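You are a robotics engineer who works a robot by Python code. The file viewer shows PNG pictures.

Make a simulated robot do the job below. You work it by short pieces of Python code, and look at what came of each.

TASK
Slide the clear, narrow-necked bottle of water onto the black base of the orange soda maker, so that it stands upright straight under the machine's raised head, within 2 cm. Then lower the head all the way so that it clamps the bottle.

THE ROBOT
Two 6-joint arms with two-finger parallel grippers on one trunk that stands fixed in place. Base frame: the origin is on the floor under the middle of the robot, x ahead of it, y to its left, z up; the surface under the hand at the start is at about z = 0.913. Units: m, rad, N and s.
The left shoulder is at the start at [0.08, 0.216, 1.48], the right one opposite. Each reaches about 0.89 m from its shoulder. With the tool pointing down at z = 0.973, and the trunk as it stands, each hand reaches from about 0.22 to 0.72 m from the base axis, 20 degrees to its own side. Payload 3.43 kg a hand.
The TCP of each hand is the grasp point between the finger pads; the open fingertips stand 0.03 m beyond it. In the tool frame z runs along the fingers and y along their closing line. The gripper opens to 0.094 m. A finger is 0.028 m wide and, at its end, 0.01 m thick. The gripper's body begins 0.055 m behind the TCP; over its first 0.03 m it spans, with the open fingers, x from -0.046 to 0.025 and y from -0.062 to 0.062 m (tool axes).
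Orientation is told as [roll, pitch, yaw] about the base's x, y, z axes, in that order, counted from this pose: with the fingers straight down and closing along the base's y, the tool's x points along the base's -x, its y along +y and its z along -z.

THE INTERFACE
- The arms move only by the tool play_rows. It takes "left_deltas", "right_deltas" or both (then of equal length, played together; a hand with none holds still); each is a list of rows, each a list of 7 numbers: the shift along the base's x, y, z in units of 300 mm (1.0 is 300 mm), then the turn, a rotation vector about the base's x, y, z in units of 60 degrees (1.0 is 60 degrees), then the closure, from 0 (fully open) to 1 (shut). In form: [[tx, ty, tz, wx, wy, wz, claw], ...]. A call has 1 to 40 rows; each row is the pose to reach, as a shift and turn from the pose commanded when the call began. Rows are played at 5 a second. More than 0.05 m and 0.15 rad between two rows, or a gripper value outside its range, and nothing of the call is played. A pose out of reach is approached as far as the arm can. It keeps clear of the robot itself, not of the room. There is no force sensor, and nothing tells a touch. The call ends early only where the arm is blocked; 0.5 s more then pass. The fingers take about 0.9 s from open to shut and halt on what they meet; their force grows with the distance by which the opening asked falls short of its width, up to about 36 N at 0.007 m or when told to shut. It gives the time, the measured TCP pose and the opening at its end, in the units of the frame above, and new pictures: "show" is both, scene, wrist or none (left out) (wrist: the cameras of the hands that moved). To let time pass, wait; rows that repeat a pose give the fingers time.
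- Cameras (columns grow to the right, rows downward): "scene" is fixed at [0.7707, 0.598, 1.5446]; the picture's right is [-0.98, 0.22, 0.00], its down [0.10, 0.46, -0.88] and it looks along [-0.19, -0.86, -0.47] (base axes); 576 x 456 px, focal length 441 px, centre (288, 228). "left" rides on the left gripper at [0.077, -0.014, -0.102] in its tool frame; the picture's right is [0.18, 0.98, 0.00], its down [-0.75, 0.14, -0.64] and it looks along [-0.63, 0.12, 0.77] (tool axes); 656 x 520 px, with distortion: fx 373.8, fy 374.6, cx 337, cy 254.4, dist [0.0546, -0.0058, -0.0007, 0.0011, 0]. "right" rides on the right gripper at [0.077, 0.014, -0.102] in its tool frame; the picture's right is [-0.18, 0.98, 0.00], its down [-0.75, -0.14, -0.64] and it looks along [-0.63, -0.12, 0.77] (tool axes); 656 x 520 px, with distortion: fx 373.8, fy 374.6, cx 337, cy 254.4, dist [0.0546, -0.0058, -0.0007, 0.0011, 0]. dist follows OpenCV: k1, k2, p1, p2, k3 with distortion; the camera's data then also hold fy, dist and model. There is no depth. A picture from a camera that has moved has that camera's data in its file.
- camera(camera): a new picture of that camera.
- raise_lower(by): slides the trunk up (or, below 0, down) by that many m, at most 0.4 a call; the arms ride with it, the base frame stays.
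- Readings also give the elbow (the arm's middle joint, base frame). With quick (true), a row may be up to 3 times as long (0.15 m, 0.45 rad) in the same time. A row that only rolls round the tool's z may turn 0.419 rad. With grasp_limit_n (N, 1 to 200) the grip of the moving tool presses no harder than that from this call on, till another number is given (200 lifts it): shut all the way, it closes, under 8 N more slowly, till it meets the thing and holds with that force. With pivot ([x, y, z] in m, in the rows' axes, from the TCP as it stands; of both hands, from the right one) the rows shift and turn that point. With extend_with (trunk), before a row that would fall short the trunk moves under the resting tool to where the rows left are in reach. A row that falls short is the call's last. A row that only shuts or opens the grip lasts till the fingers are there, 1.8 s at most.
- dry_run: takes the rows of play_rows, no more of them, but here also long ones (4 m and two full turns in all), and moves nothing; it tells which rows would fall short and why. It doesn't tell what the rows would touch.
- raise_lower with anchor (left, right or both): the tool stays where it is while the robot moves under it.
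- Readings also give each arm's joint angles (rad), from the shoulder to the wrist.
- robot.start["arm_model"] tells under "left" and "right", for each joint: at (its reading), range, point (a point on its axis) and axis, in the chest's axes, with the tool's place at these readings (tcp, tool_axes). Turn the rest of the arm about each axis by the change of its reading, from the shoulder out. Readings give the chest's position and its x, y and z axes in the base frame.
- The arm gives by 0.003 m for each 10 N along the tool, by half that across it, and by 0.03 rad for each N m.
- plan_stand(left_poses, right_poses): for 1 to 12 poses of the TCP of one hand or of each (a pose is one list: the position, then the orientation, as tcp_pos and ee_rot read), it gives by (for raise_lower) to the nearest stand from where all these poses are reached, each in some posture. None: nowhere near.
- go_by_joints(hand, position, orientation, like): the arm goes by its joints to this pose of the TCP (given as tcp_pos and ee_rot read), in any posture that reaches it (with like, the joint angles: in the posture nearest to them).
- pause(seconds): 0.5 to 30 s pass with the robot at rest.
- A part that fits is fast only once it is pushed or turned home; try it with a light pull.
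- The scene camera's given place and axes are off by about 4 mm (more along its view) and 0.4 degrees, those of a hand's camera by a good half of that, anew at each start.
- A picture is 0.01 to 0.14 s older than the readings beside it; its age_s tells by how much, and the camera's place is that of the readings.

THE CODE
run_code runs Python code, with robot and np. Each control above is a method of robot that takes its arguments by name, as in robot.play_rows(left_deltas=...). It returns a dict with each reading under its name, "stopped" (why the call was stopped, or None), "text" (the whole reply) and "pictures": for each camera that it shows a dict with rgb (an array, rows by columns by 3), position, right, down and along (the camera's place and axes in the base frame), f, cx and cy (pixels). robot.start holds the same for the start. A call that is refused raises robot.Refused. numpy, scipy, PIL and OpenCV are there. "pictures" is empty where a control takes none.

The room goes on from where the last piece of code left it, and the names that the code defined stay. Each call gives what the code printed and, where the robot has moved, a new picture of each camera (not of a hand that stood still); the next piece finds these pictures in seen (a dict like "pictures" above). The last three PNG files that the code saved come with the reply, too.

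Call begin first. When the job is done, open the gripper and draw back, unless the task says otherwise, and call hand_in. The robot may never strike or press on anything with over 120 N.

Request:
begin()

```text
The code runs in /workdir/runs/start0.
time: 0.0
left_tcp_pos: [0.6831, 0.2168, 1.1689]
left_ee_rot: [0.0, -0.002, 0.0]
left_width: 0.0938
left_joint angles: [0.0, 0.866, 0.0, 1.145, 0.0, -2.011, 0.0]
left_elbow: [0.3798, 0.2169, 1.2727]
right_tcp_pos: [0.5138, -0.6585, 1.1621]
right_ee_rot: [0.001, 0.0, -0.001]
right_width: 0.0939
right_joint angles: [0.794, 0.916, 0.0, 1.019, 0.0, -1.936, -0.794]
right_elbow: [0.2978, -0.4375, 1.2907]
trunk travel left (down, up): [-0.811, 0.029]
chest position: [0.001, -0.0005, 1.4803]
chest axes: [[1.0, 0.0, -0.0003], [0.0, 1.0, 0.0001], [0.0003, -0.0001, 1.0]]
at 0 s; pictures: scene, right, left
```

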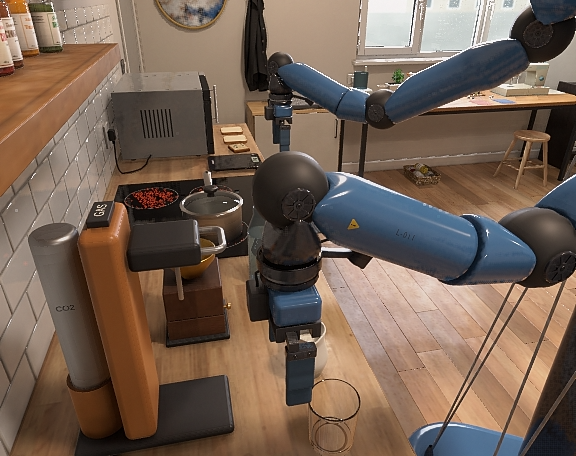

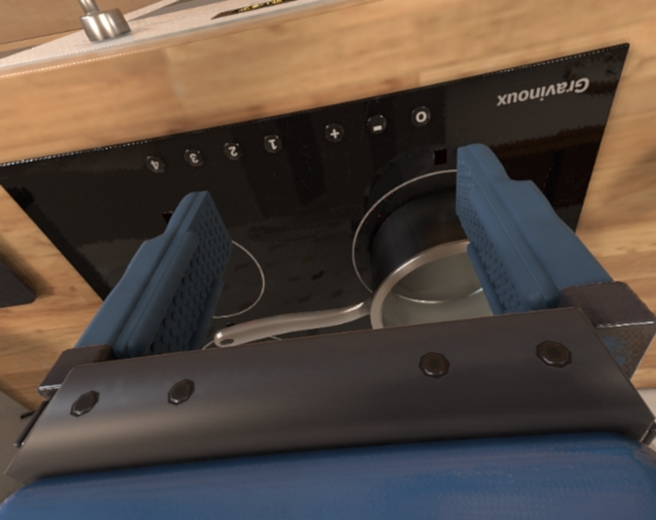

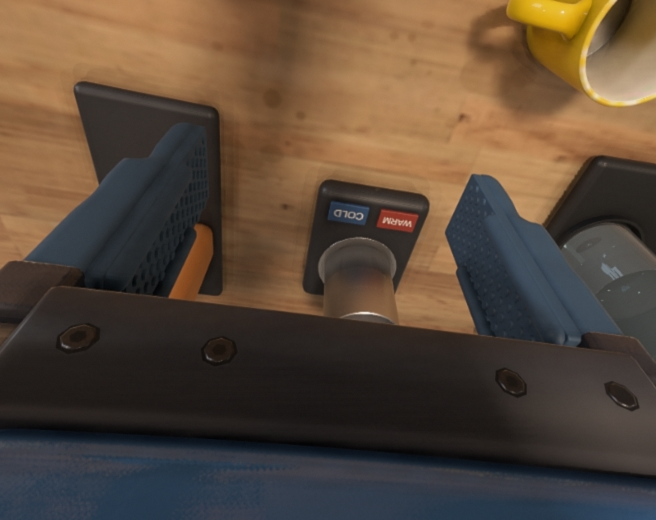

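```python
from PIL import Image
import json
s=robot.start
print(s.keys())
for k,v in s.items():
    if k not in('pictures','text'): print(k,v)
for k,p in s['pictures'].items():
    print(k,{a:b for a,b in p.items() if a!='rgb'})
im=Image.fromarray(s['pictures']['scene']['rgb'])
im.resize((im.width*2,im.height*2),Image.LANCZOS).save('scene2.png')
im.crop((0,150,400,456)).resize((1200,918),Image.LANCZOS).save('scenecrop.png')
```

```text
dict_keys(['stopped', 'text', 'time', 'left_tcp_pos', 'left_ee_rot', 'left_width', 'left_joint angles', 'left_elbow', 'right_tcp_pos', 'right_ee_rot', 'right_width', 'right_joint angles', 'right_elbow', 'trunk travel left (down, up)', 'chest position', 'chest axes', 'pictures', 'arm_model'])
stopped None
time 0.0
left_tcp_pos [0.6831, 0.2168, 1.1689]
left_ee_rot [0.0, -0.002, 0.0]
left_width 0.0938
left_joint angles [0.0, 0.866, 0.0, 1.145, 0.0, -2.011, 0.0]
left_elbow [0.3798, 0.2169, 1.2727]
right_tcp_pos [0.5138, -0.6585, 1.1621]
right_ee_rot [0.001, 0.0, -0.001]
right_width 0.0939
right_joint angles [0.794, 0.916, 0.0, 1.019, 0.0, -1.936, -0.794]
right_elbow [0.2978, -0.4375, 1.2907]
trunk travel left (down, up) [-0.811, 0.029]
chest position [0.001, -0.0005, 1.4803]
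chest axes [[1.0, 0.0, -0.0003], [0.0, 1.0, 0.0001], [0.0003, -0.0001, 1.0]]
arm_model {'left': {'at': [0.0, 0.86551, 0.0, 1.14581, -0.00035, -2.0101, -0.00052], 'range': [[-1.8675, 1.8675], [-1.15192, 2.16421], [0.0, 0.0], [0.03491, 2.56563], [-2.86234, 2.86234], [-2.00713, 2.00713], [-3.00197, 3.00197]], 'point': [[0.0795, 0.2158, 0.1021], [0.0795, 0.2158, 0.0002], [0.1623, 0.2158, -0.0702], [0.3796, 0.2158, -0.2065], [0.4873, 0.2157, -0.1966], [0.6826, 0.2157, -0.1044], [0.6827, 0.2158, -0.1744]], 'axis': [[-0.0003, 0.0001, 1.0], [0.0, -1.0, 0.0001], [0.0, 0.0, 0.0], [0.0, -1.0, 0.0001], [-0.9044, 0.0, -0.4267], [0.0001, -1.0, -0.0002], [-0.0016, -0.0002, 1.0]], 'slides': [False, False, False, False, False, False, False], 'tcp': [0.6829, 0.2158, -0.3094], 'tool_axes': [[-1.0, 0.0004, -0.0016], [0.0004, 1.0, 0.0002], [0.0016, 0.0002, -1.0]]}, 'right': {'at': [0.7943, 0.91647, 0.0, 1.01945, 0.0, -1.93574, -0.7943], 'range': [[-1.8675, 1.8675], [-1.15192, 2.16421], [0.0, 0.0], [0.03491, 2.56563], [-2.86234, 2.86234], [-2.00713, 2.00713], [-3.00197, 3.00197]], 'point': [[0.0795, -0.2155, 0.1021], [0.0795, -0.2155, 0.0003], [0.14, -0.277, -0.0659], [0.2969, -0.4367, -0.1909], [0.3727, -0.5139, -0.1892], [0.514, -0.6578, -0.112], [0.514, -0.6578, -0.182]], 'axis': [[0.0003, -0.0001, -1.0], [-0.7134, -0.7007, -0.0001], [0.0, 0.0, 0.0], [-0.7134, -0.7007, -0.0001], [0.6544, -0.6664, 0.3573], [-0.7134, -0.7008, -0.0002], [0.0004, -0.0001, -1.0]], 'slides': [False, False, False, False, False, False, False], 'tcp': [0.5141, -0.6578, -0.317], 'tool_axes': [[-1.0, 0.0001, -0.0004], [0.0001, 1.0, -0.0001], [0.0004, -0.0001, -1.0]]}}
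scene {'position': array([0.7707, 0.598 , 1.5446]), 'right': array([-0.9755,  0.22  ,  0.    ]), 'down': array([ 0.1032,  0.4575, -0.8832]), 'along': array([-0.1943, -0.8616, -0.469 ]), 'f': 441.0, 'cx': 288.0, 'cy': 228.0, 'age_s': 0.074}
right {'position': array([ 0.4368, -0.6422,  1.2643]), 'right': array([ 1.852e-01,  9.827e-01, -5.000e-04]), 'down': array([ 0.7539, -0.1418,  0.6415]), 'along': array([ 0.6304, -0.1191, -0.7671]), 'f': 373.8, 'cx': 337.0, 'cy': 254.4, 'fy': 374.6, 'dist': array([ 0.0546, -0.0058, -0.0007,  0.0011,  0.    ]), 'model': 'radial', 'age_s': 0.03}
left {'position': array([0.6063, 0.2009, 1.2717]), 'right': array([-0.1821,  0.9833, -0.001 ]), 'down': array([0.7524, 0.14  , 0.6436]), 'along': array([ 0.6329,  0.1165, -0.7654]), 'f': 373.8, 'cx': 337.0, 'cy': 254.4, 'fy': 374.6, 'dist': array([ 0.0546, -0.0058, -0.0007,  0.0011,  0.    ]), 'model': 'radial', 'age_s': 0.043}
at 0 s; pictures: scene2.png, scenecrop.png
```

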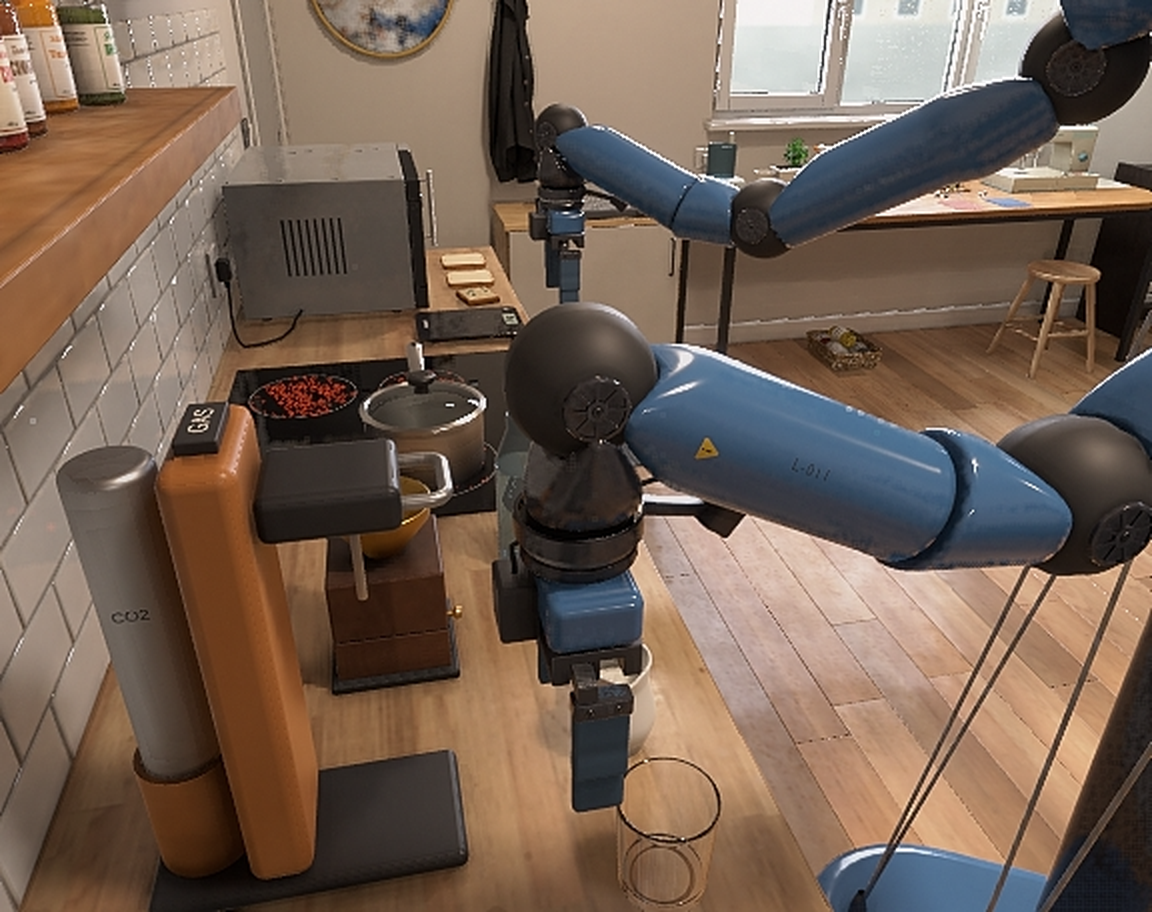

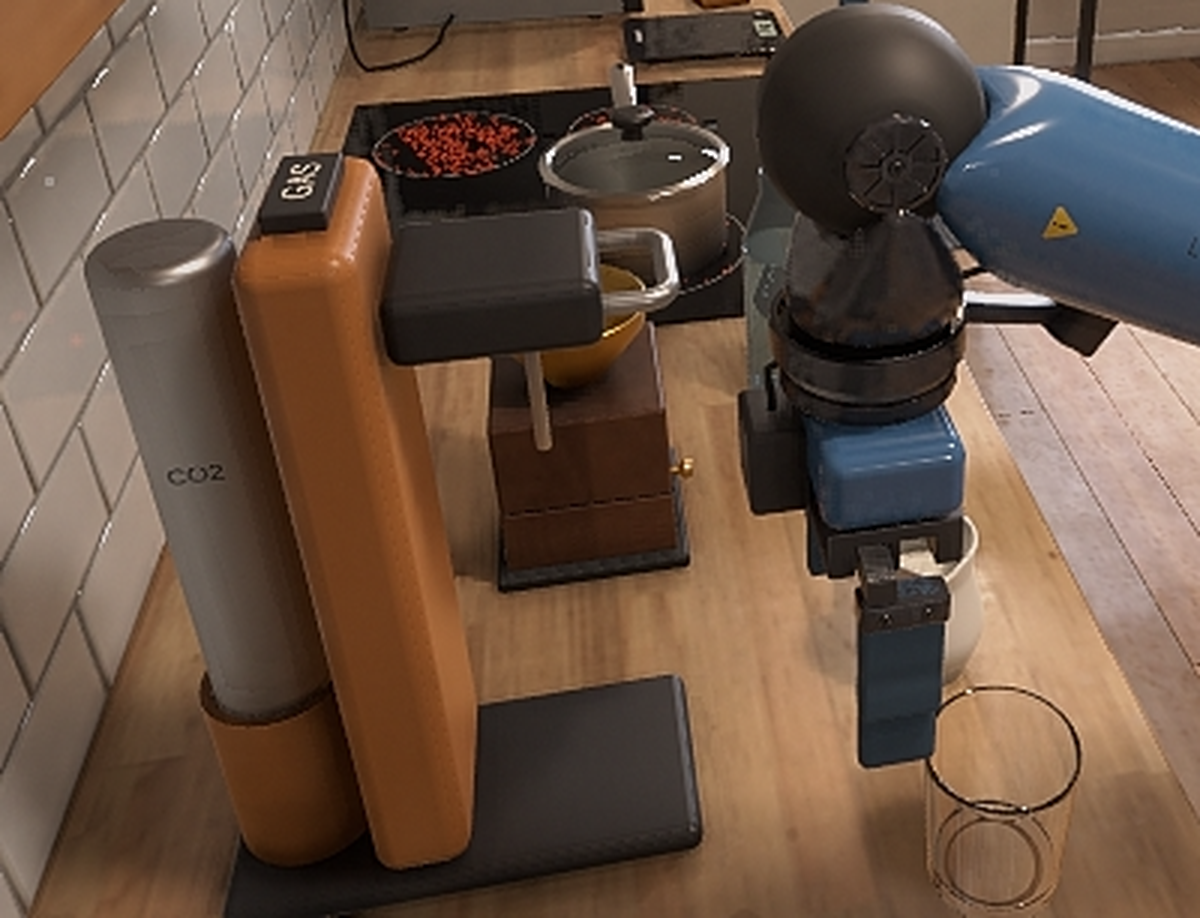

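```python
import cv2
from scipy.spatial.transform import Rotation as Rot
def ray(p,u,v):
    if 'dist' in p:
        K=np.array([[p['f'],0,p['cx']],[0,p['fy'],p['cy']],[0,0,1]])
        x,y=cv2.undistortPoints(np.array([[[u,v]]],float),K,np.array(p['dist'],float))[0,0]
    else:
        x,y=(u-p['cx'])/p['f'],(v-p['cy'])/p['f']
    d=np.array(p['right'])*x+np.array(p['down'])*y+np.array(p['along'])
    return np.array(p['position']),d/np.linalg.norm(d)
def onz(p,u,v,z):
    o,d=ray(p,u,v); return o+d*(z-o[2])/d[2]
def proj(p,X):
    X=np.array(X,float)-p['position']
    c=np.array([X@p['right'],X@p['down'],X@p['along']])
    if 'dist' in p:
        K=np.array([[p['f'],0,p['cx']],[0,p['fy'],p['cy']],[0,0,1]])
        return cv2.projectPoints(c[None],np.zeros(3),np.zeros(3),K,np.array(p['dist'],float))[0][0,0]
    return np.array([p['cx']+p['f']*c[0]/c[2],p['cy']+p['f']*c[1]/c[2]])
def tri(*obs):
    A=np.zeros((3,3));b=np.zeros(3);R=[]
    for p,u,v in obs:
        o,d=ray(p,u,v);M=np.eye(3)-np.outer(d,d);A+=M;b+=M@o;R.append((o,M))
    X=np.linalg.solve(A,b)
    return X,[round(float(np.linalg.norm(M@(X-o))),4) for o,M in R]
def crop(p,box,scale,name):
    im=Image.fromarray(p['rgb']).crop(box); im.resize((int(im.width*scale),int(im.height*scale)),Image.LANCZOS).save(name)
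np.set_printoptions(precision=4,suppress=True)
S0=s['pictures']['scene'];L0=s['pictures']['left']
for n,(u,v,z) in dict(b1=(233,430,.92),b2=(227,376,.925),b3=(76,456,.92),glass=(331,435,.915),gr=(167,346,.915),gr2=(230,337,.915),edge=(410,440,.913),edge2=(330,290,.913),wall=(10,450,.913)).items():
    print(n,onz(S0,u,v,z))
for n,(u,v,z) in dict(a=(76,84,.925),b=(218,108,.925),c=(220,293,.92),d=(325,181,.925),e=(428,195,.925),f=(600,157,.925),mug=(570,50,.93)).items():
    print(n,onz(L0,u,v,z))
```

```text
b1 [0.7526 0.1122 0.92  ]
b2 [0.7507 0.0002 0.925 ]
b3 [0.992  0.1048 0.92  ]
glass [0.599  0.1524 0.915 ]
gr [ 0.8608 -0.1157  0.915 ]
gr2 [ 0.7336 -0.1142  0.915 ]
edge [0.4777 0.1875 0.913 ]
edge2 [ 0.4803 -0.2286  0.913 ]
wall [1.0974 0.0657 0.913 ]
a [ 0.7469 -0.0012  0.925 ]
b [0.7432 0.1165 0.925 ]
c [0.9921 0.1126 0.92  ]
d [0.7976 0.2233 0.925 ]
e [0.7943 0.3338 0.925 ]
f [0.7253 0.482  0.925 ]
mug [0.6455 0.3971 0.93  ]
at 0 s; pictures: none, as the robot has not moved
```

```python
cur={'left':(np.array(s['left_tcp_pos']),np.array(s['left_ee_rot'])),'right':(np.array(s['right_tcp_pos']),np.array(s['right_ee_rot']))}
grip={'left':0.0,'right':0.0}
R0=np.diag([-1.,1,-1])
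def Rof(rpy): return Rot.from_euler('xyz',rpy).as_matrix()@R0
def rpyof(R): return Rot.from_matrix(R@R0.T).as_euler('xyz')
cmd={h:(cur[h][0].copy(),Rof(cur[h][1])) for h in cur}
last=s
def mkrows(h,wps,step=0.03,astep=0.1,g=None):
    p0,Rs=cmd[h]; rows=[]; pp,Rp=p0,Rs
    g=grip[h] if g is None else g
    for p,R in wps:
        p=np.array(p,float); R=Rp if R is None else R
        rv=Rot.from_matrix(R@Rp.T).as_rotvec()
        n=max(1,int(np.ceil(max(np.linalg.norm(p-pp)/step,np.linalg.norm(rv)/astep))))
        for i in range(1,n+1):
            pi=pp+(p-pp)*i/n; Ri=Rot.from_rotvec(rv*i/n).as_matrix()@Rp
            w=Rot.from_matrix(Ri@Rs.T).as_rotvec()
            rows.append(list((pi-p0)/0.3)+list(w/(np.pi/3))+[g])
        pp,Rp=p,R
    return [[float(x) for x in r] for r in rows],(pp,Rp)
def rep(r,h):
    print('t',r.get('time'),'stopped',r['stopped'],h,'pos',r[h+'_tcp_pos'],'rot',r[h+'_ee_rot'],'w',r[h+'_width'],'q',r[h+'_joint angles'],'elb',r[h+'_elbow'],'chest',r['chest position'])
def move(h,wps,step=0.03,astep=0.1,g=None,show=None,**kw):
    global last
    rows,end=mkrows(h,wps,step,astep,g)
    assert len(rows)<=40,len(rows)
    a={h+'_deltas':rows}
    if show: a['show']=show
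    r=robot.play_rows(**a,**kw); last=r
    if g is not None: grip[h]=g
    rep(r,h)
    err=np.linalg.norm(np.array(r[h+'_tcp_pos'])-end[0])
    if r['stopped'] or err>0.01:
        print('!!',r['text']); cmd[h]=(np.array(r[h+'_tcp_pos']),Rof(r[h+'_ee_rot']))
    else: cmd[h]=end
    return r
def dry(h,wps,step=0.045,astep=0.14):
    rows,end=mkrows(h,wps,step,astep)
    r=robot.dry_run(**{h+'_deltas':rows}); print(r['text'])
dry('left',[((0.42,0.42,1.18),None)])
r=move('left',[((0.42,0.42,1.18),None)])
```

```text
left hand would fall short: row 1, 2, 3, 4, 5, 6, 7, 8 (row 1: joint 5 at its end (1 is at the shoulder); short by 0.041 m and 0.0 rad; no clear posture reaches the last pose from here; it does with the tool turned by [0.367, -0.367, 0.0] rad about the base axes; with extend_with the robot looks for a place from which the rows are in reach)
t 0.8 stopped None left pos [0.6834, 0.217, 1.1687] rot [0.0, -0.001, 0.0] w 0.0938 q [0.002, 0.864, 0.0, 1.148, 0.0, -2.011, -0.002] elb [0.3827, 0.2172, 1.2725] chest [0.001, -0.0005, 1.4803]
!! time: 0.8
left_tcp_pos: [0.6834, 0.217, 1.1687]
left_ee_rot: [0.0, -0.001, 0.0]
left_width: 0.0938
left_joint angles: [0.002, 0.864, 0.0, 1.148, 0.0, -2.011, -0.002]
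left_elbow: [0.3827, 0.2172, 1.2725]
left hand out of reach, approached as far as the arm can: row 1 (row 1: joint 5 at its end (1 is at the shoulder); short by 0.026 m and 0.0 rad)
right_tcp_pos: [0.5136, -0.6586, 1.1624]
right_ee_rot: [0.001, 0.0, -0.001]
right_width: 0.0939
right_joint angles: [0.794, 0.916, 0.0, 1.021, 0.0, -1.937, -0.794]
right_elbow: [0.2978, -0.4375, 1.2907]
left joints allow a turn about the tool's z of: [2.967, -2.967]
trunk travel left (down, up): [-0.811, 0.029]
chest position: [0.001, -0.0005, 1.4803]
chest axes: [[1.0, 0.0, -0.0003], [0.0, 1.0, 0.0001], [0.0003, -0.0001, 1.0]]
at 1 s; pictures: scene
```

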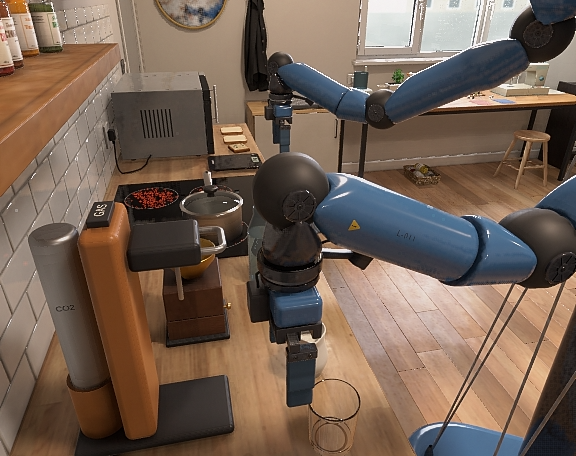

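```python
cmd['left']=(np.array([0.6831,0.2168,1.1689]),Rof([0,0,0]))
wps=[((0.66,0.25,1.19),Rof([0,-0.3,0])),((0.50,0.42,1.2),Rof([0,-0.6,0]))]
dry('left',wps)
```

```text
every row is in reach
at 1 s; pictures: scene
```

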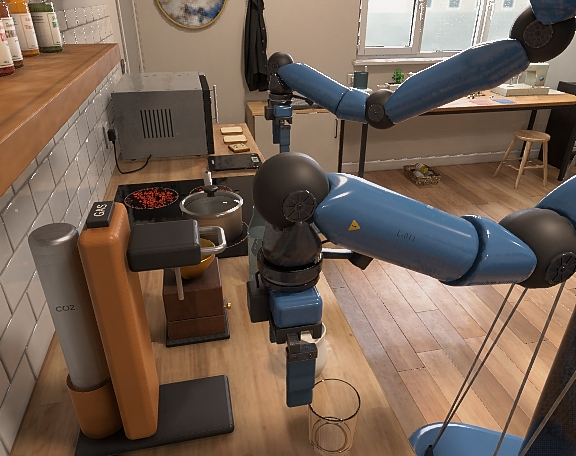

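```python
r=move('left',wps)
```

```text
t 3.5 stopped None left pos [0.5005, 0.4215, 1.2021] rot [0.003, -0.606, -0.003] w 0.0938 q [0.593, 0.293, 0.0, 2.18, 0.347, -1.934, -0.382] elb [0.1952, 0.2948, 1.143] chest [0.0, -0.0, 1.4803]
at 3 s; pictures: scene, left
```

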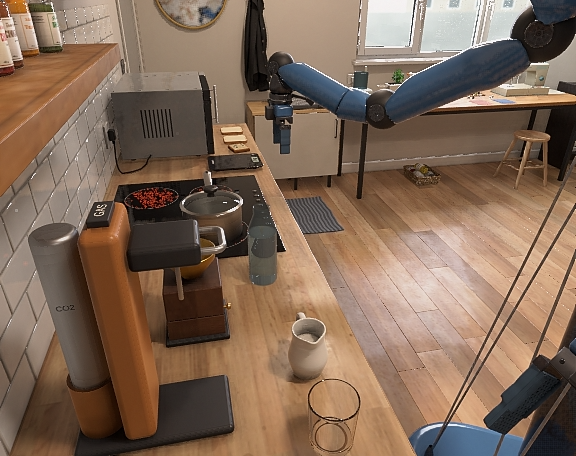

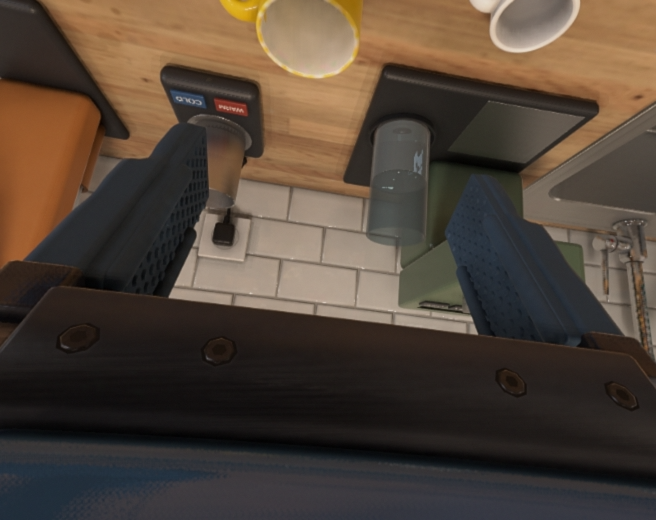

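```python
S1=seen['scene'];L1=seen['left']
crop(S1,(200,170,340,310),7,'a.png')
crop(S1,(20,180,380,456),3.2,'b.png')
for n,(u,v,z) in dict(bot=(263,278,.915),jug=(307,368,.915),glass=(331,435,.915)).items():
    print(n,onz(S1,u,v,z))
```

```text
bot [ 0.6299 -0.3115  0.915 ]
jug [0.5997 0.0041 0.915 ]
glass [0.599  0.1524 0.915 ]
at 3 s; pictures: a.png, b.png
```

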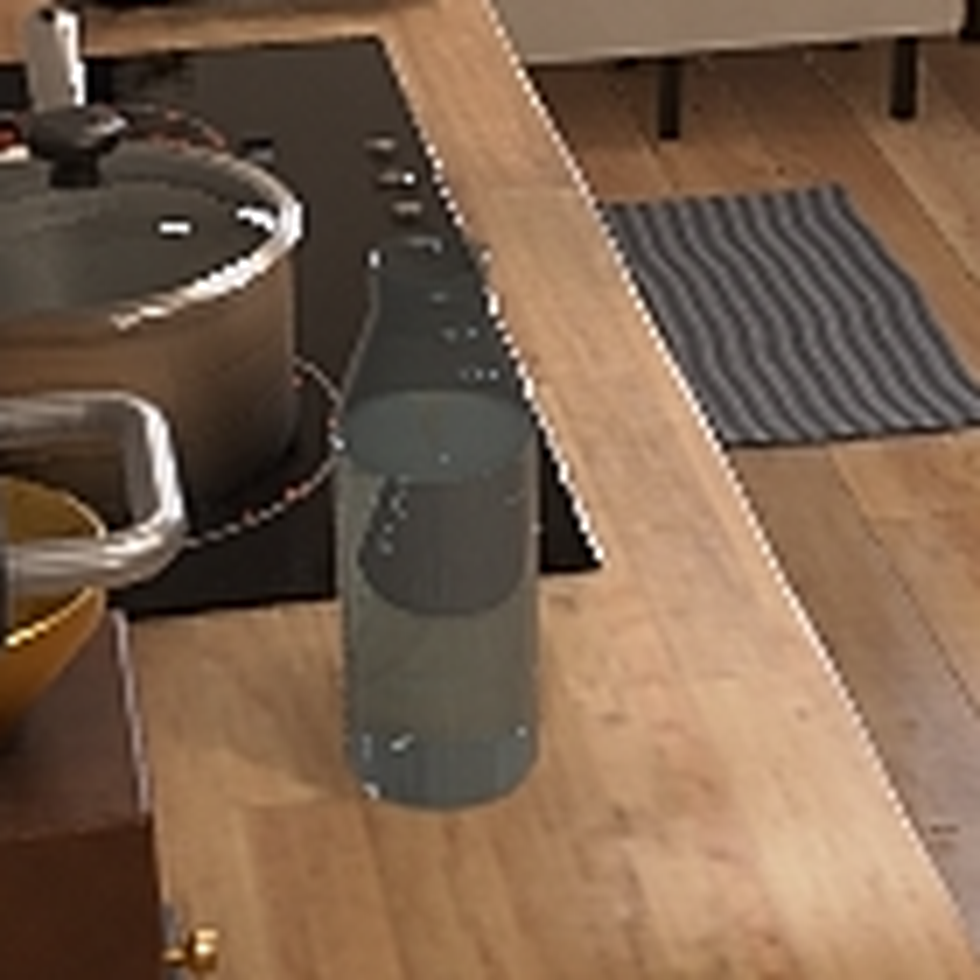

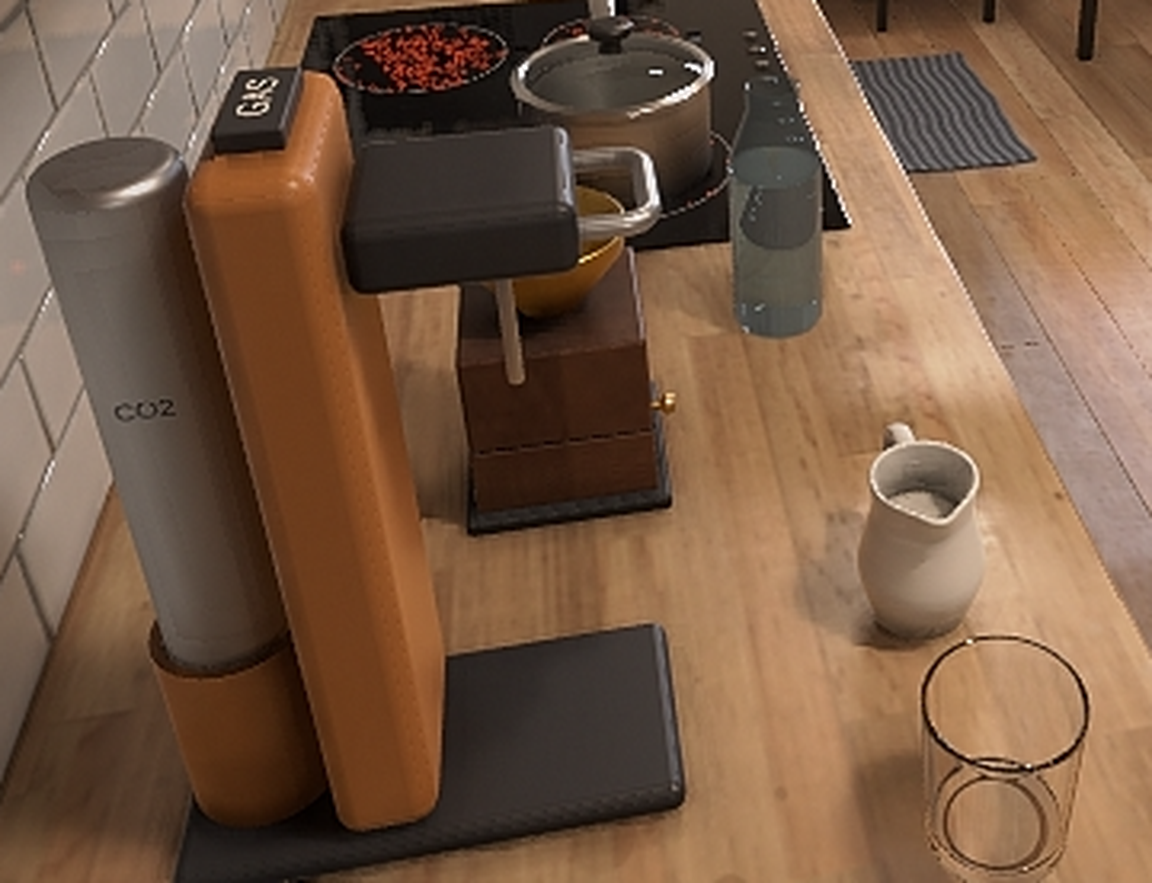

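```python
from scipy.optimize import least_squares
AM=s['arm_model']
def fk(h,q,chest=(0,0,1.4803)):
    m=AM[h]; R=np.eye(3); t=np.zeros(3); pts=[]
    for i in range(7):
        p=np.array(m['point'][i]); a=np.array(m['axis'][i]); pts.append(R@p+t+chest)
        if np.linalg.norm(a)<.5: continue
        Ri=Rot.from_rotvec(a/np.linalg.norm(a)*(q[i]-m['at'][i])).as_matrix()
        t=t+R@(p-Ri@p); R=R@Ri
    return R@np.array(m['tcp'])+t+chest, R@np.array(m['tool_axes']).T, np.array(pts)
print(fk('left',last['left_joint angles'])[0],last['left_tcp_pos'],rpyof(fk('left',last['left_joint angles'])[1]))
idx=[0,1,3,4,5,6]
def ik(h,p,R,cz=1.4803,seeds=None,n=20):
    rg=np.array(AM[h]['range'])[idx]; out=[]
    rng=np.random.default_rng(0)
    if seeds is None: seeds=[rng.uniform(rg[:,0],rg[:,1]) for _ in range(n)]
    else: seeds=[np.clip(np.array(x)[idx],rg[:,0]+1e-4,rg[:,1]-1e-4) for x in seeds]
    for x0 in seeds:
        def f(x):
            q=np.zeros(7);q[idx]=x;pp,RR,_=fk(h,q,(0,0,cz))
            return np.r_[pp-p,0.2*Rot.from_matrix(RR@R.T).as_rotvec()]
        o=least_squares(f,x0,bounds=(rg[:,0],rg[:,1]),max_nfev=60)
        if np.linalg.norm(o.fun)<1e-3:
            q=np.zeros(7);q[idx]=o.x
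            if not any(np.abs(q-b).max()<0.05 for b in out): out.append(q)
    return out
def Rh(yaw,down,up=True):
    # tool z heading yaw, tilted down by 'down'; camera on top if up
    z=np.array([np.cos(yaw)*np.cos(down),np.sin(yaw)*np.cos(down),-np.sin(down)])
    y=np.array([-np.sin(yaw),np.cos(yaw),0.])*(-1 if up else 1)
    return np.c_[np.cross(y,z),y,z]
print(rpyof(Rh(0,1.57,False)))
for h,p,R,cz in [('right',(0.63,-0.31,1.03),Rh(0.3,0.4),1.40),('right',(0.81,0.057,1.04),Rh(0.3,0.4),1.40),('right',(0.63,-0.31,1.03),Rh(0.6,0.4),1.40),('right',(0.81,0.057,1.04),Rh(0.6,0.4),1.40)]:
    for q in ik(h,np.array(p),R,cz,n=10): print(p,q,fk(h,q,(0,0,cz))[2][[3,5]].ravel())
print(tri((S1,261,206),(S1,261,206.01))[0] if 0 else '')
o,d=ray(S1,261,206); print('bottle top',o+d*(-0.311-o[1])/d[1])
for n,(u,v) in dict(noz_tip=(181.5,299),noz_top=(177,268),handle=(224,238),headtop=(165,231)).items():
    o,d=ray(S1,u,v); print(n,o+d*(0.057-o[1])/d[1])
o,d=ray(S1,309,330); print('jug top',o+d*(0.004-o[1])/d[1])
o,d=ray(S1,334,400); print('glass top',o+d*(0.152-o[1])/d[1])
```

```text
[0.4994 0.4201 1.2017] [0.5005, 0.4215, 1.2021] [ 0.0007 -0.6033 -0.0034]
[ 0.     -0.0008  0.    ]
(0.63, -0.31, 1.03) [ 0.3858  0.1366  0.      1.7504 -2.3635  0.9811 -0.8102] [ 0.1593 -0.2478  1.0463  0.4496 -0.3658  1.1098]
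(0.63, -0.31, 1.03) [ 0.3856  0.1367  0.      1.7502  0.7778 -0.9808  2.3317] [ 0.1593 -0.2478  1.0463  0.4496 -0.3658  1.1099]
(0.81, 0.057, 1.04) [-0.3755  0.7497  0.      0.8104 -0.1807 -0.3962 -2.9452] [ 0.3345 -0.115   1.1603  0.6296  0.0012  1.1199]
(0.63, -0.31, 1.03) [ 0.4713  0.2549  0.      1.5919 -2.1202  1.2472 -1.0995] [ 0.1929 -0.2732  1.0589  0.4742 -0.4166  1.1099]
(0.63, -0.31, 1.03) [ 0.4711  0.255   0.      1.5918  1.0213 -1.2469  2.0424] [ 0.193  -0.2732  1.0589  0.4742 -0.4166  1.1099]
(0.81, 0.057, 1.04) [-0.2813  0.7848  0.      0.7445  0.6856 -0.4735  2.3846] [ 0.3508 -0.1372  1.17    0.6542 -0.0496  1.1199]
(0.81, 0.057, 1.04) [-0.2812  0.7846  0.      0.7448 -2.4556  0.4738 -0.7575] [ 0.3507 -0.1372  1.17    0.6542 -0.0496  1.1198]

bottle top [ 0.6292 -0.311   1.1144]
noz_tip [0.8079 0.057  1.1515]
noz_top [0.8081 0.057  1.2053]
handle [0.7398 0.057  1.245 ]
headtop [0.8169 0.057  1.2652]
jug top [0.5978 0.004  1.008 ]
glass top [0.5979 0.152  0.9951]
at 3 s; pictures: none, as the robot has not moved
```

```python
wps=[((0.60,0.20,1.2),Rh(-0.4,0.75,False))]
dry('left',wps)
r=move('left',wps)
```

```text
every row is in reach
t 5.9 stopped None left pos [0.5988, 0.2011, 1.1984] rot [0.005, -0.819, -0.401] w 0.0938 q [0.112, 0.271, 0.0, 2.086, 0.363, -1.602, -0.356] elb [0.2135, 0.2297, 1.139] chest [0.0003, 0.0003, 1.4795]
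at 6 s; pictures: scene, left
```

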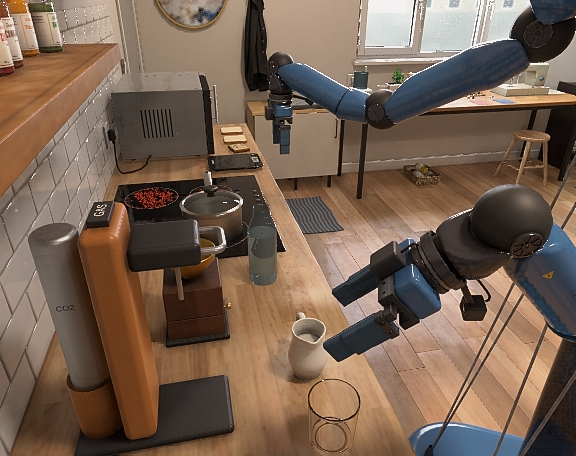

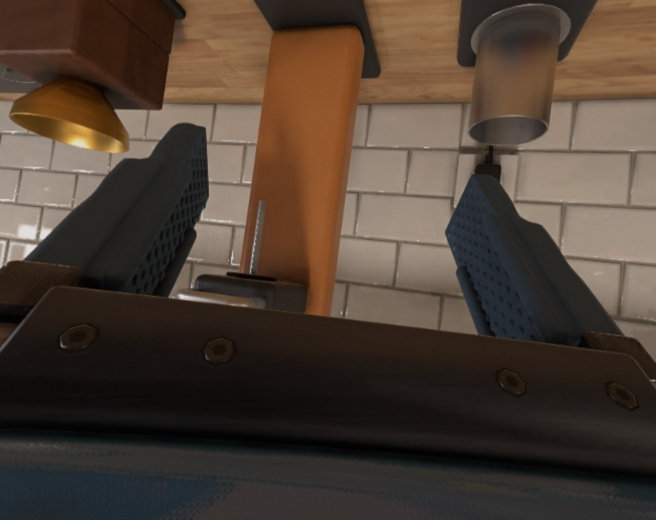

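```python
S2=seen['scene'];L2=seen['left']
crop(L2,(160,170,360,330),5,'a.png')
crop(S2,(110,200,250,320),7,'b.png')
wps=[((0.60,0.07,1.22),Rh(0.0,0.62,False))]
dry('left',wps)
r=move('left',wps)
```

```text
every row is in reach
t 7.4 stopped None left pos [0.5993, 0.07, 1.2189] rot [0.004, -0.956, -0.002] w 0.0938 q [-0.393, 0.258, 0.0, 2.096, -0.323, -1.445, 0.276] elb [0.1992, 0.1641, 1.1361] chest [-0.0002, -0.0014, 1.4793]
at 7 s; pictures: scene, left, a.png, b.png
```

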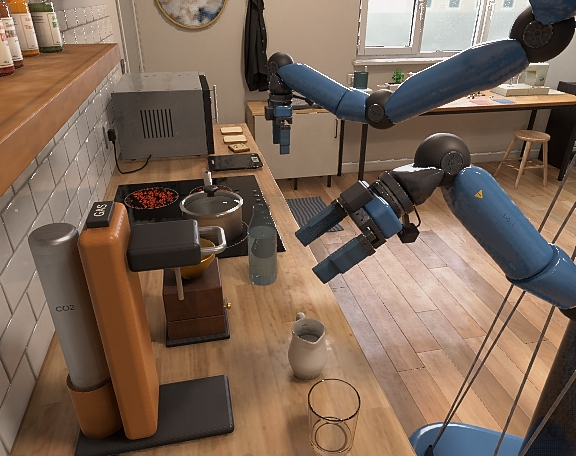

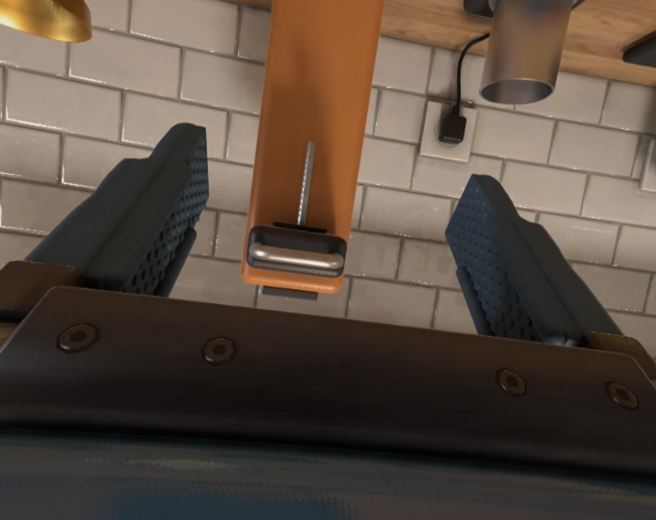

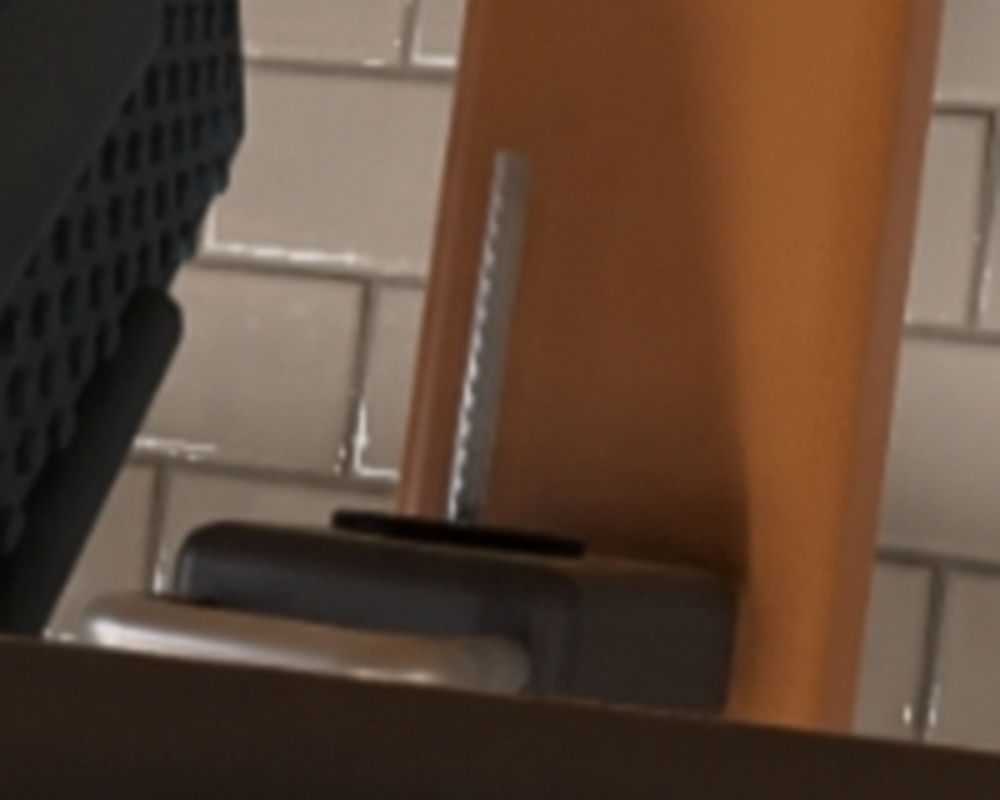

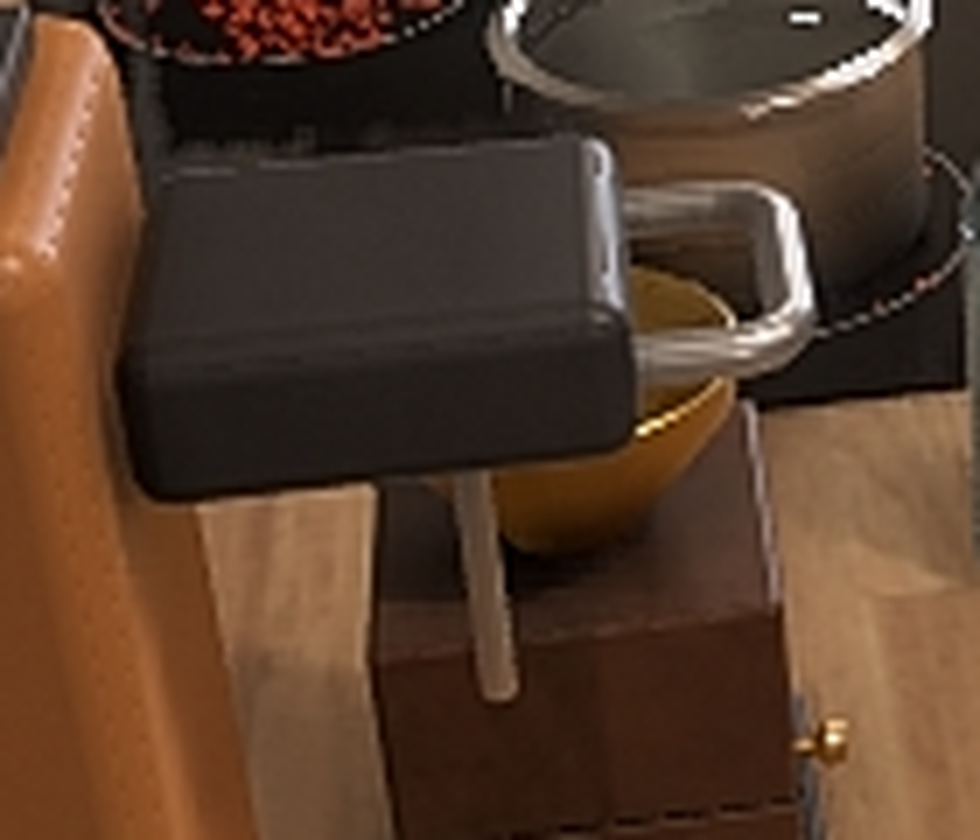

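```python
L3=seen['left']
crop(L3,(220,125,380,315),5,'a.png')
print('tip',tri((L2,262.2,200.2),(L3,311.3,141.5),(S2,181,299.3)))
print('tip LL',tri((L2,262.2,200.2),(L3,311.3,141.5)))
print('root',tri((L2,253,274),(L3,301,224)))
```

```text
tip (array([0.8086, 0.0572, 1.1475]), [0.0006, 0.0026, 0.003])
tip LL (array([0.8073, 0.0584, 1.1466]), [0.0011, 0.0011])
root (array([0.8084, 0.0595, 1.2193]), [0.0015, 0.0015])
at 7 s; pictures: a.png
```

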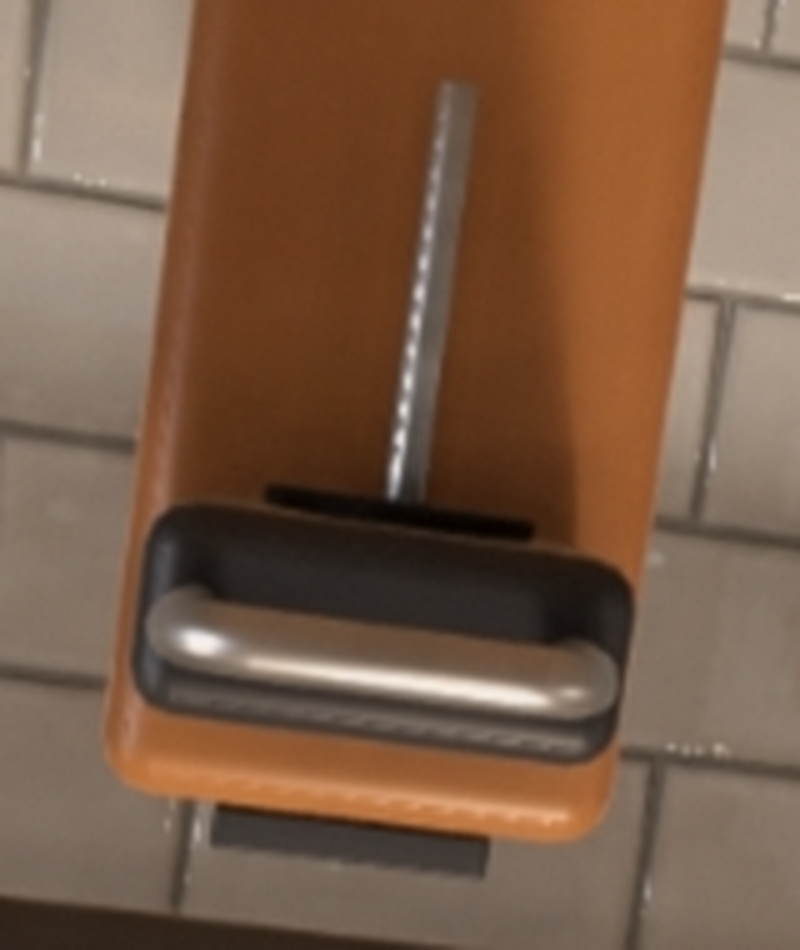

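```python
print('handle',tri((L3,297,257),(S2,222.9,237.9)))
wps=[((0.55,0.07,1.10),Rh(0.0,1.05,False))]
dry('left',wps)
wps=[((0.55,0.07,1.13),Rh(0.0,1.05,False))]
dry('left',wps)
r=move('left',wps)
```

```text
handle (array([0.7415, 0.058 , 1.2434]), [0.0022, 0.0022])
every row is in reach
every row is in reach
t 8.9 stopped None left pos [0.5489, 0.0708, 1.1305] rot [-0.002, -0.522, 0.003] w 0.0938 q [-0.379, 0.244, 0.0, 2.007, -0.188, -1.756, 0.298] elb [0.1943, 0.1695, 1.1368] chest [-0.0001, -0.0008, 1.4791]
at 9 s; pictures: scene, left
```

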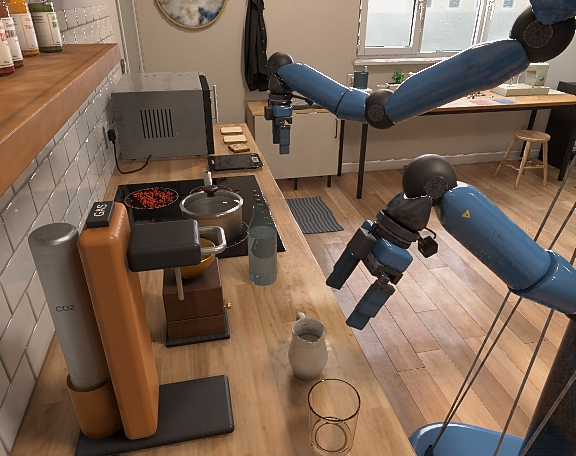

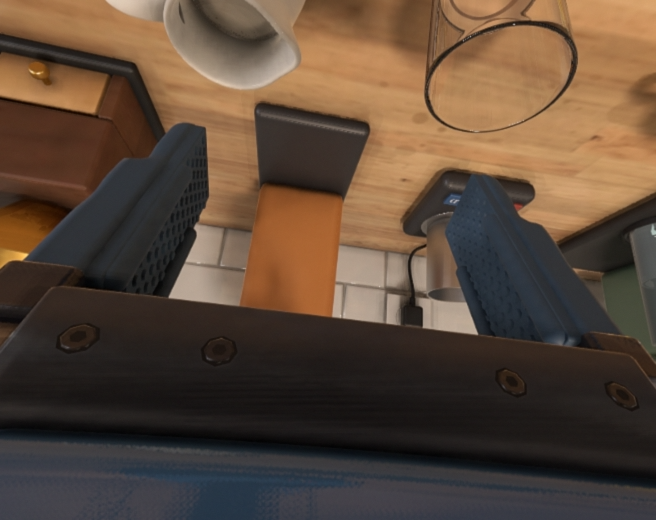

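```python
L4=seen['left'];S4=seen['scene']
crop(L4,(235,85,395,225),6,'a.png')
crop(S4,(140,360,260,456),8,'b.png')
print('spout',tri((L4,298,62),(S4,314,343)))
print('knob',tri((L4,38,70),(S4,229,305.5)))
```

```text
spout (array([0.598 , 0.0423, 1.0095]), [0.0019, 0.0019])
knob (array([ 0.7268, -0.177 ,  0.9459]), [0.0015, 0.0015])
at 9 s; pictures: a.png, b.png
```

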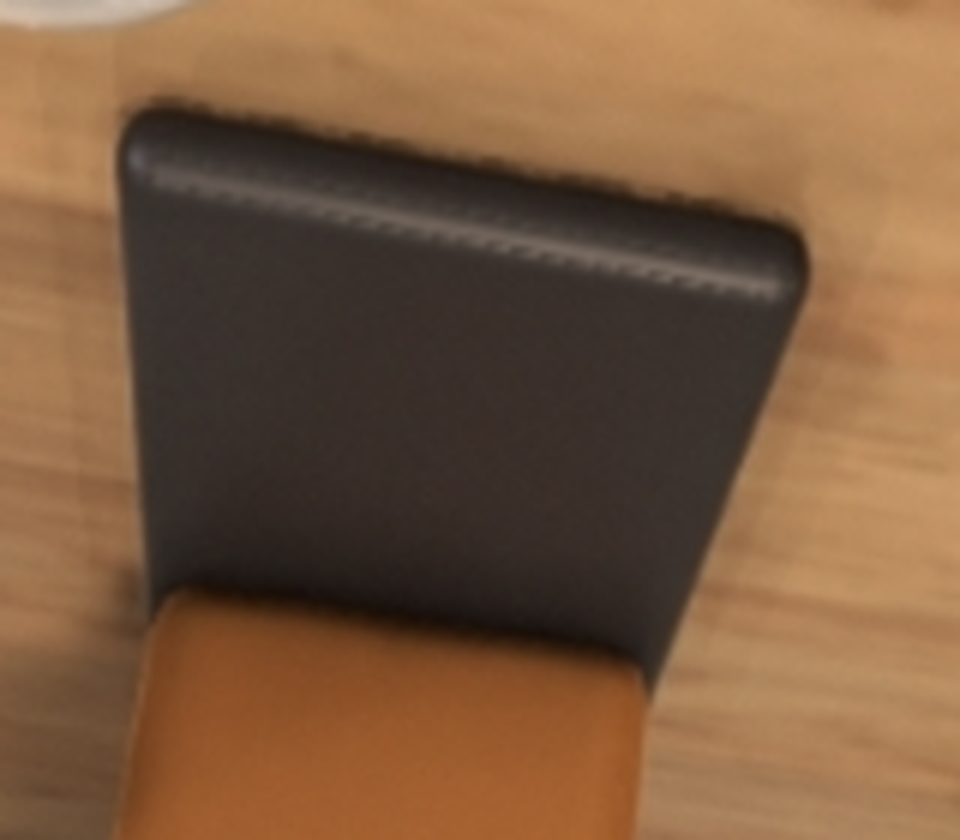

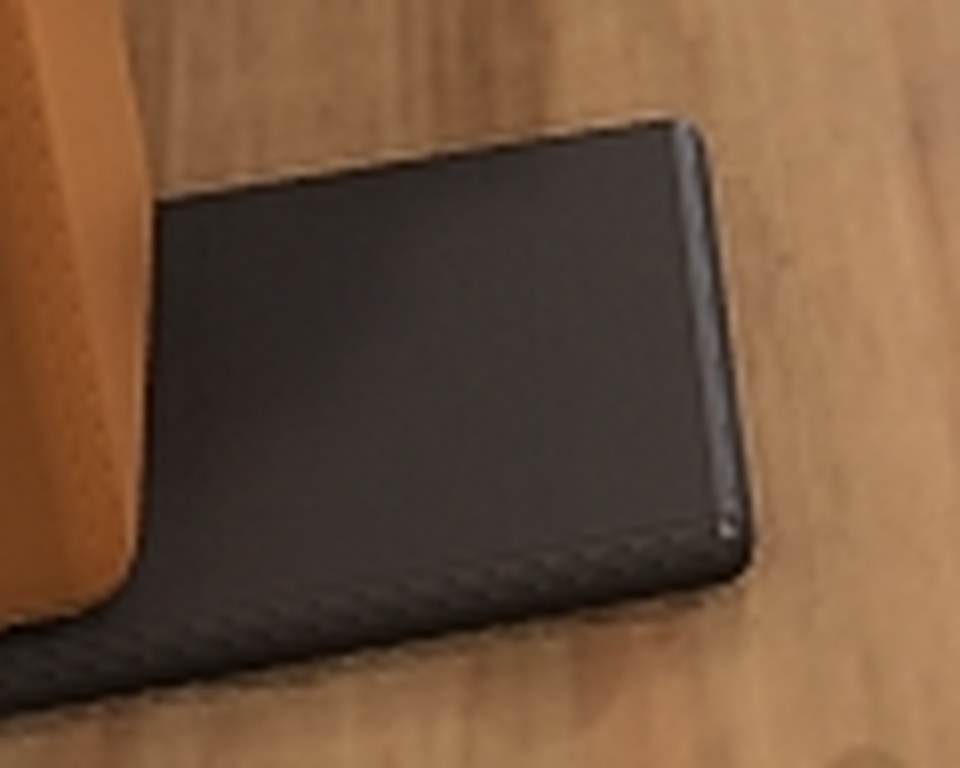

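```python
print('c+y top',tri((L4,235+780/6,85+292/6),(S4,140+728/8,360+522/8)))
print('c-y top',tri((L4,235+140/6,85+172/6),(S4,140+682/8,360+128/8)))
print('front bottom',onz(L4,235+460/6,85+165/6,.913))
o,d=ray(L4,235+450/6,85+238/6);print('front top',o+d*(0.75-o[0])/d[0])
print('col',onz(L4,235+170/6,85+590/6,.927),onz(L4,235+645/6,85+660/6,.927))
wps=[((0.50,0.25,1.2),Rh(0,0.8,False)),((0.48,0.40,1.2),Rh(0,0.8,False))]
r=move('left',wps)
for yaw in (-0.45,-0.3,0.3):
  for p,R,cz in [((0.63-0.13*np.cos(yaw),-0.31-0.13*np.sin(yaw),1.10),Rh(yaw,0.38),1.42),((0.63,-0.31,1.015),Rh(yaw,0.38),1.42)]:
    for q in ik('right',np.array(p),R,cz,n=8): print(yaw,np.round(p,3),q,fk('right',q,(0,0,cz))[2][[3,5]].ravel())
for yaw in (0,0.15,0.5):
  for cz in (1.36,1.42):
    p=(0.808,0.058,1.03)
    for q in ik('right',np.array(p),Rh(yaw,.38),cz,n=8): print(yaw,cz,q,fk('right',q,(0,0,cz))[2][[3,5]].ravel())
```

```text
c+y top (array([0.753 , 0.1103, 0.9249]), [0.0036, 0.0036])
c-y top (array([0.753 , 0.0009, 0.9239]), [0.002, 0.002])
front bottom [0.7469 0.0549 0.913 ]
front top [0.75   0.055  0.9256]
col [0.8813 0.0049 0.927 ] [0.8771 0.1117 0.927 ]
t 12.0 stopped None left pos [0.4803, 0.4003, 1.2] rot [-0.003, -0.771, 0.0] w 0.0938 q [0.627, 0.136, 0.0, 2.313, 0.433, -1.765, -0.391] elb [0.1525, 0.266, 1.1283] chest [-0.0002, -0.0006, 1.4791]
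-0.45 [ 0.513 -0.253  1.1  ] [-0.1697 -0.1872  0.      2.2547  2.4758  1.0614  0.6244] [ 0.0489 -0.2208  1.0573  0.3415 -0.1707  1.1761]
-0.45 [ 0.513 -0.253  1.1  ] [-0.1697 -0.187   0.      2.2544 -0.666  -1.0611 -2.5168] [ 0.049  -0.2208  1.0573  0.3416 -0.1706  1.1761]
-0.45 [ 0.63  -0.31   1.015] [0.0307 0.0661 0.     1.7147 2.5308 0.7195 0.6483] [ 0.1404 -0.2174  1.0611  0.4586 -0.2272  1.0911]
-0.45 [ 0.63  -0.31   1.015] [ 0.0307  0.0662  0.      1.7144 -0.6112 -0.7192 -2.4927] [ 0.1404 -0.2174  1.0611  0.4586 -0.2272  1.0911]
-0.3 [ 0.506 -0.272  1.1  ] [-0.0008 -0.2492  0.      2.3079  2.7873  0.9155  0.3361] [ 0.026  -0.2155  1.0599  0.3239 -0.2153  1.1761]
-0.3 [ 0.63  -0.31   1.015] [0.1033 0.0424 0.     1.7426 2.8265 0.6251 0.332 ] [ 0.1316 -0.2209  1.0597  0.4481 -0.2538  1.0911]
0.3 [ 0.506 -0.348  1.1  ] [ 0.6588 -0.0672  0.      2.1383 -2.2238  1.2767 -0.8489] [ 0.0896 -0.2232  1.0562  0.3239 -0.4047  1.1761]
0.3 [ 0.506 -0.348  1.1  ] [ 0.6586 -0.0671  0.      2.1382  0.9175 -1.2764  2.2931] [ 0.0896 -0.2232  1.0562  0.324  -0.4047  1.1761]
0.3 [ 0.63  -0.31   1.015] [ 0.3882  0.1183  0.      1.6509 -2.2789  0.8895 -0.9306] [ 0.1532 -0.2456  1.0647  0.4481 -0.3662  1.0911]
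0.3 [ 0.63  -0.31   1.015] [ 0.3881  0.1184  0.      1.6508  0.8624 -0.8892  2.2113] [ 0.1532 -0.2456  1.0648  0.4482 -0.3662  1.0911]
0 1.36 [-0.4704  0.7966  0.      0.8048  2.3265  0.6164  0.9001] [ 0.3336 -0.0863  1.1334  0.6176  0.058   1.1061]
0 1.42 [-0.4705  0.8933  0.      0.4229  1.9148  0.4634  1.3763] [ 0.3519 -0.077   1.2219  0.6176  0.058   1.1061]
0 1.42 [-0.4708  1.0745  0.      0.0349 -1.6568 -0.4375 -1.2894] [ 0.3793 -0.063   1.2803  0.6181  0.0585  1.1057]
0.15 1.36 [-0.426   0.7484  0.      0.8952  2.6153  0.5275  0.5698] [ 0.3288 -0.1024  1.1199  0.6198  0.0295  1.1061]
0.15 1.42 [-0.426   0.8007  0.      0.6059  2.2873  0.342   0.9293] [ 0.3399 -0.0974  1.1945  0.6198  0.0295  1.1061]
0.5 1.36 [-0.3141  0.7357  0.      0.9187  0.3676 -0.4982  2.7458] [ 0.337  -0.1319  1.1164  0.6409 -0.0332  1.1061]
0.5 1.36 [-0.314   0.7355  0.      0.919  -2.7736  0.4986 -0.3963] [ 0.3369 -0.1319  1.1164  0.6409 -0.0333  1.1061]
0.5 1.42 [-0.3141  0.7808  0.      0.6439  0.6324 -0.2947  2.4604] [ 0.3472 -0.1286  1.1889  0.6409 -0.0332  1.1061]
0.5 1.42 [-0.314   0.7807  0.      0.6441 -2.5085  0.2951 -0.6819] [ 0.3472 -0.1286  1.1889  0.6409 -0.0333  1.1061]
at 12 s; pictures: scene, left
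```

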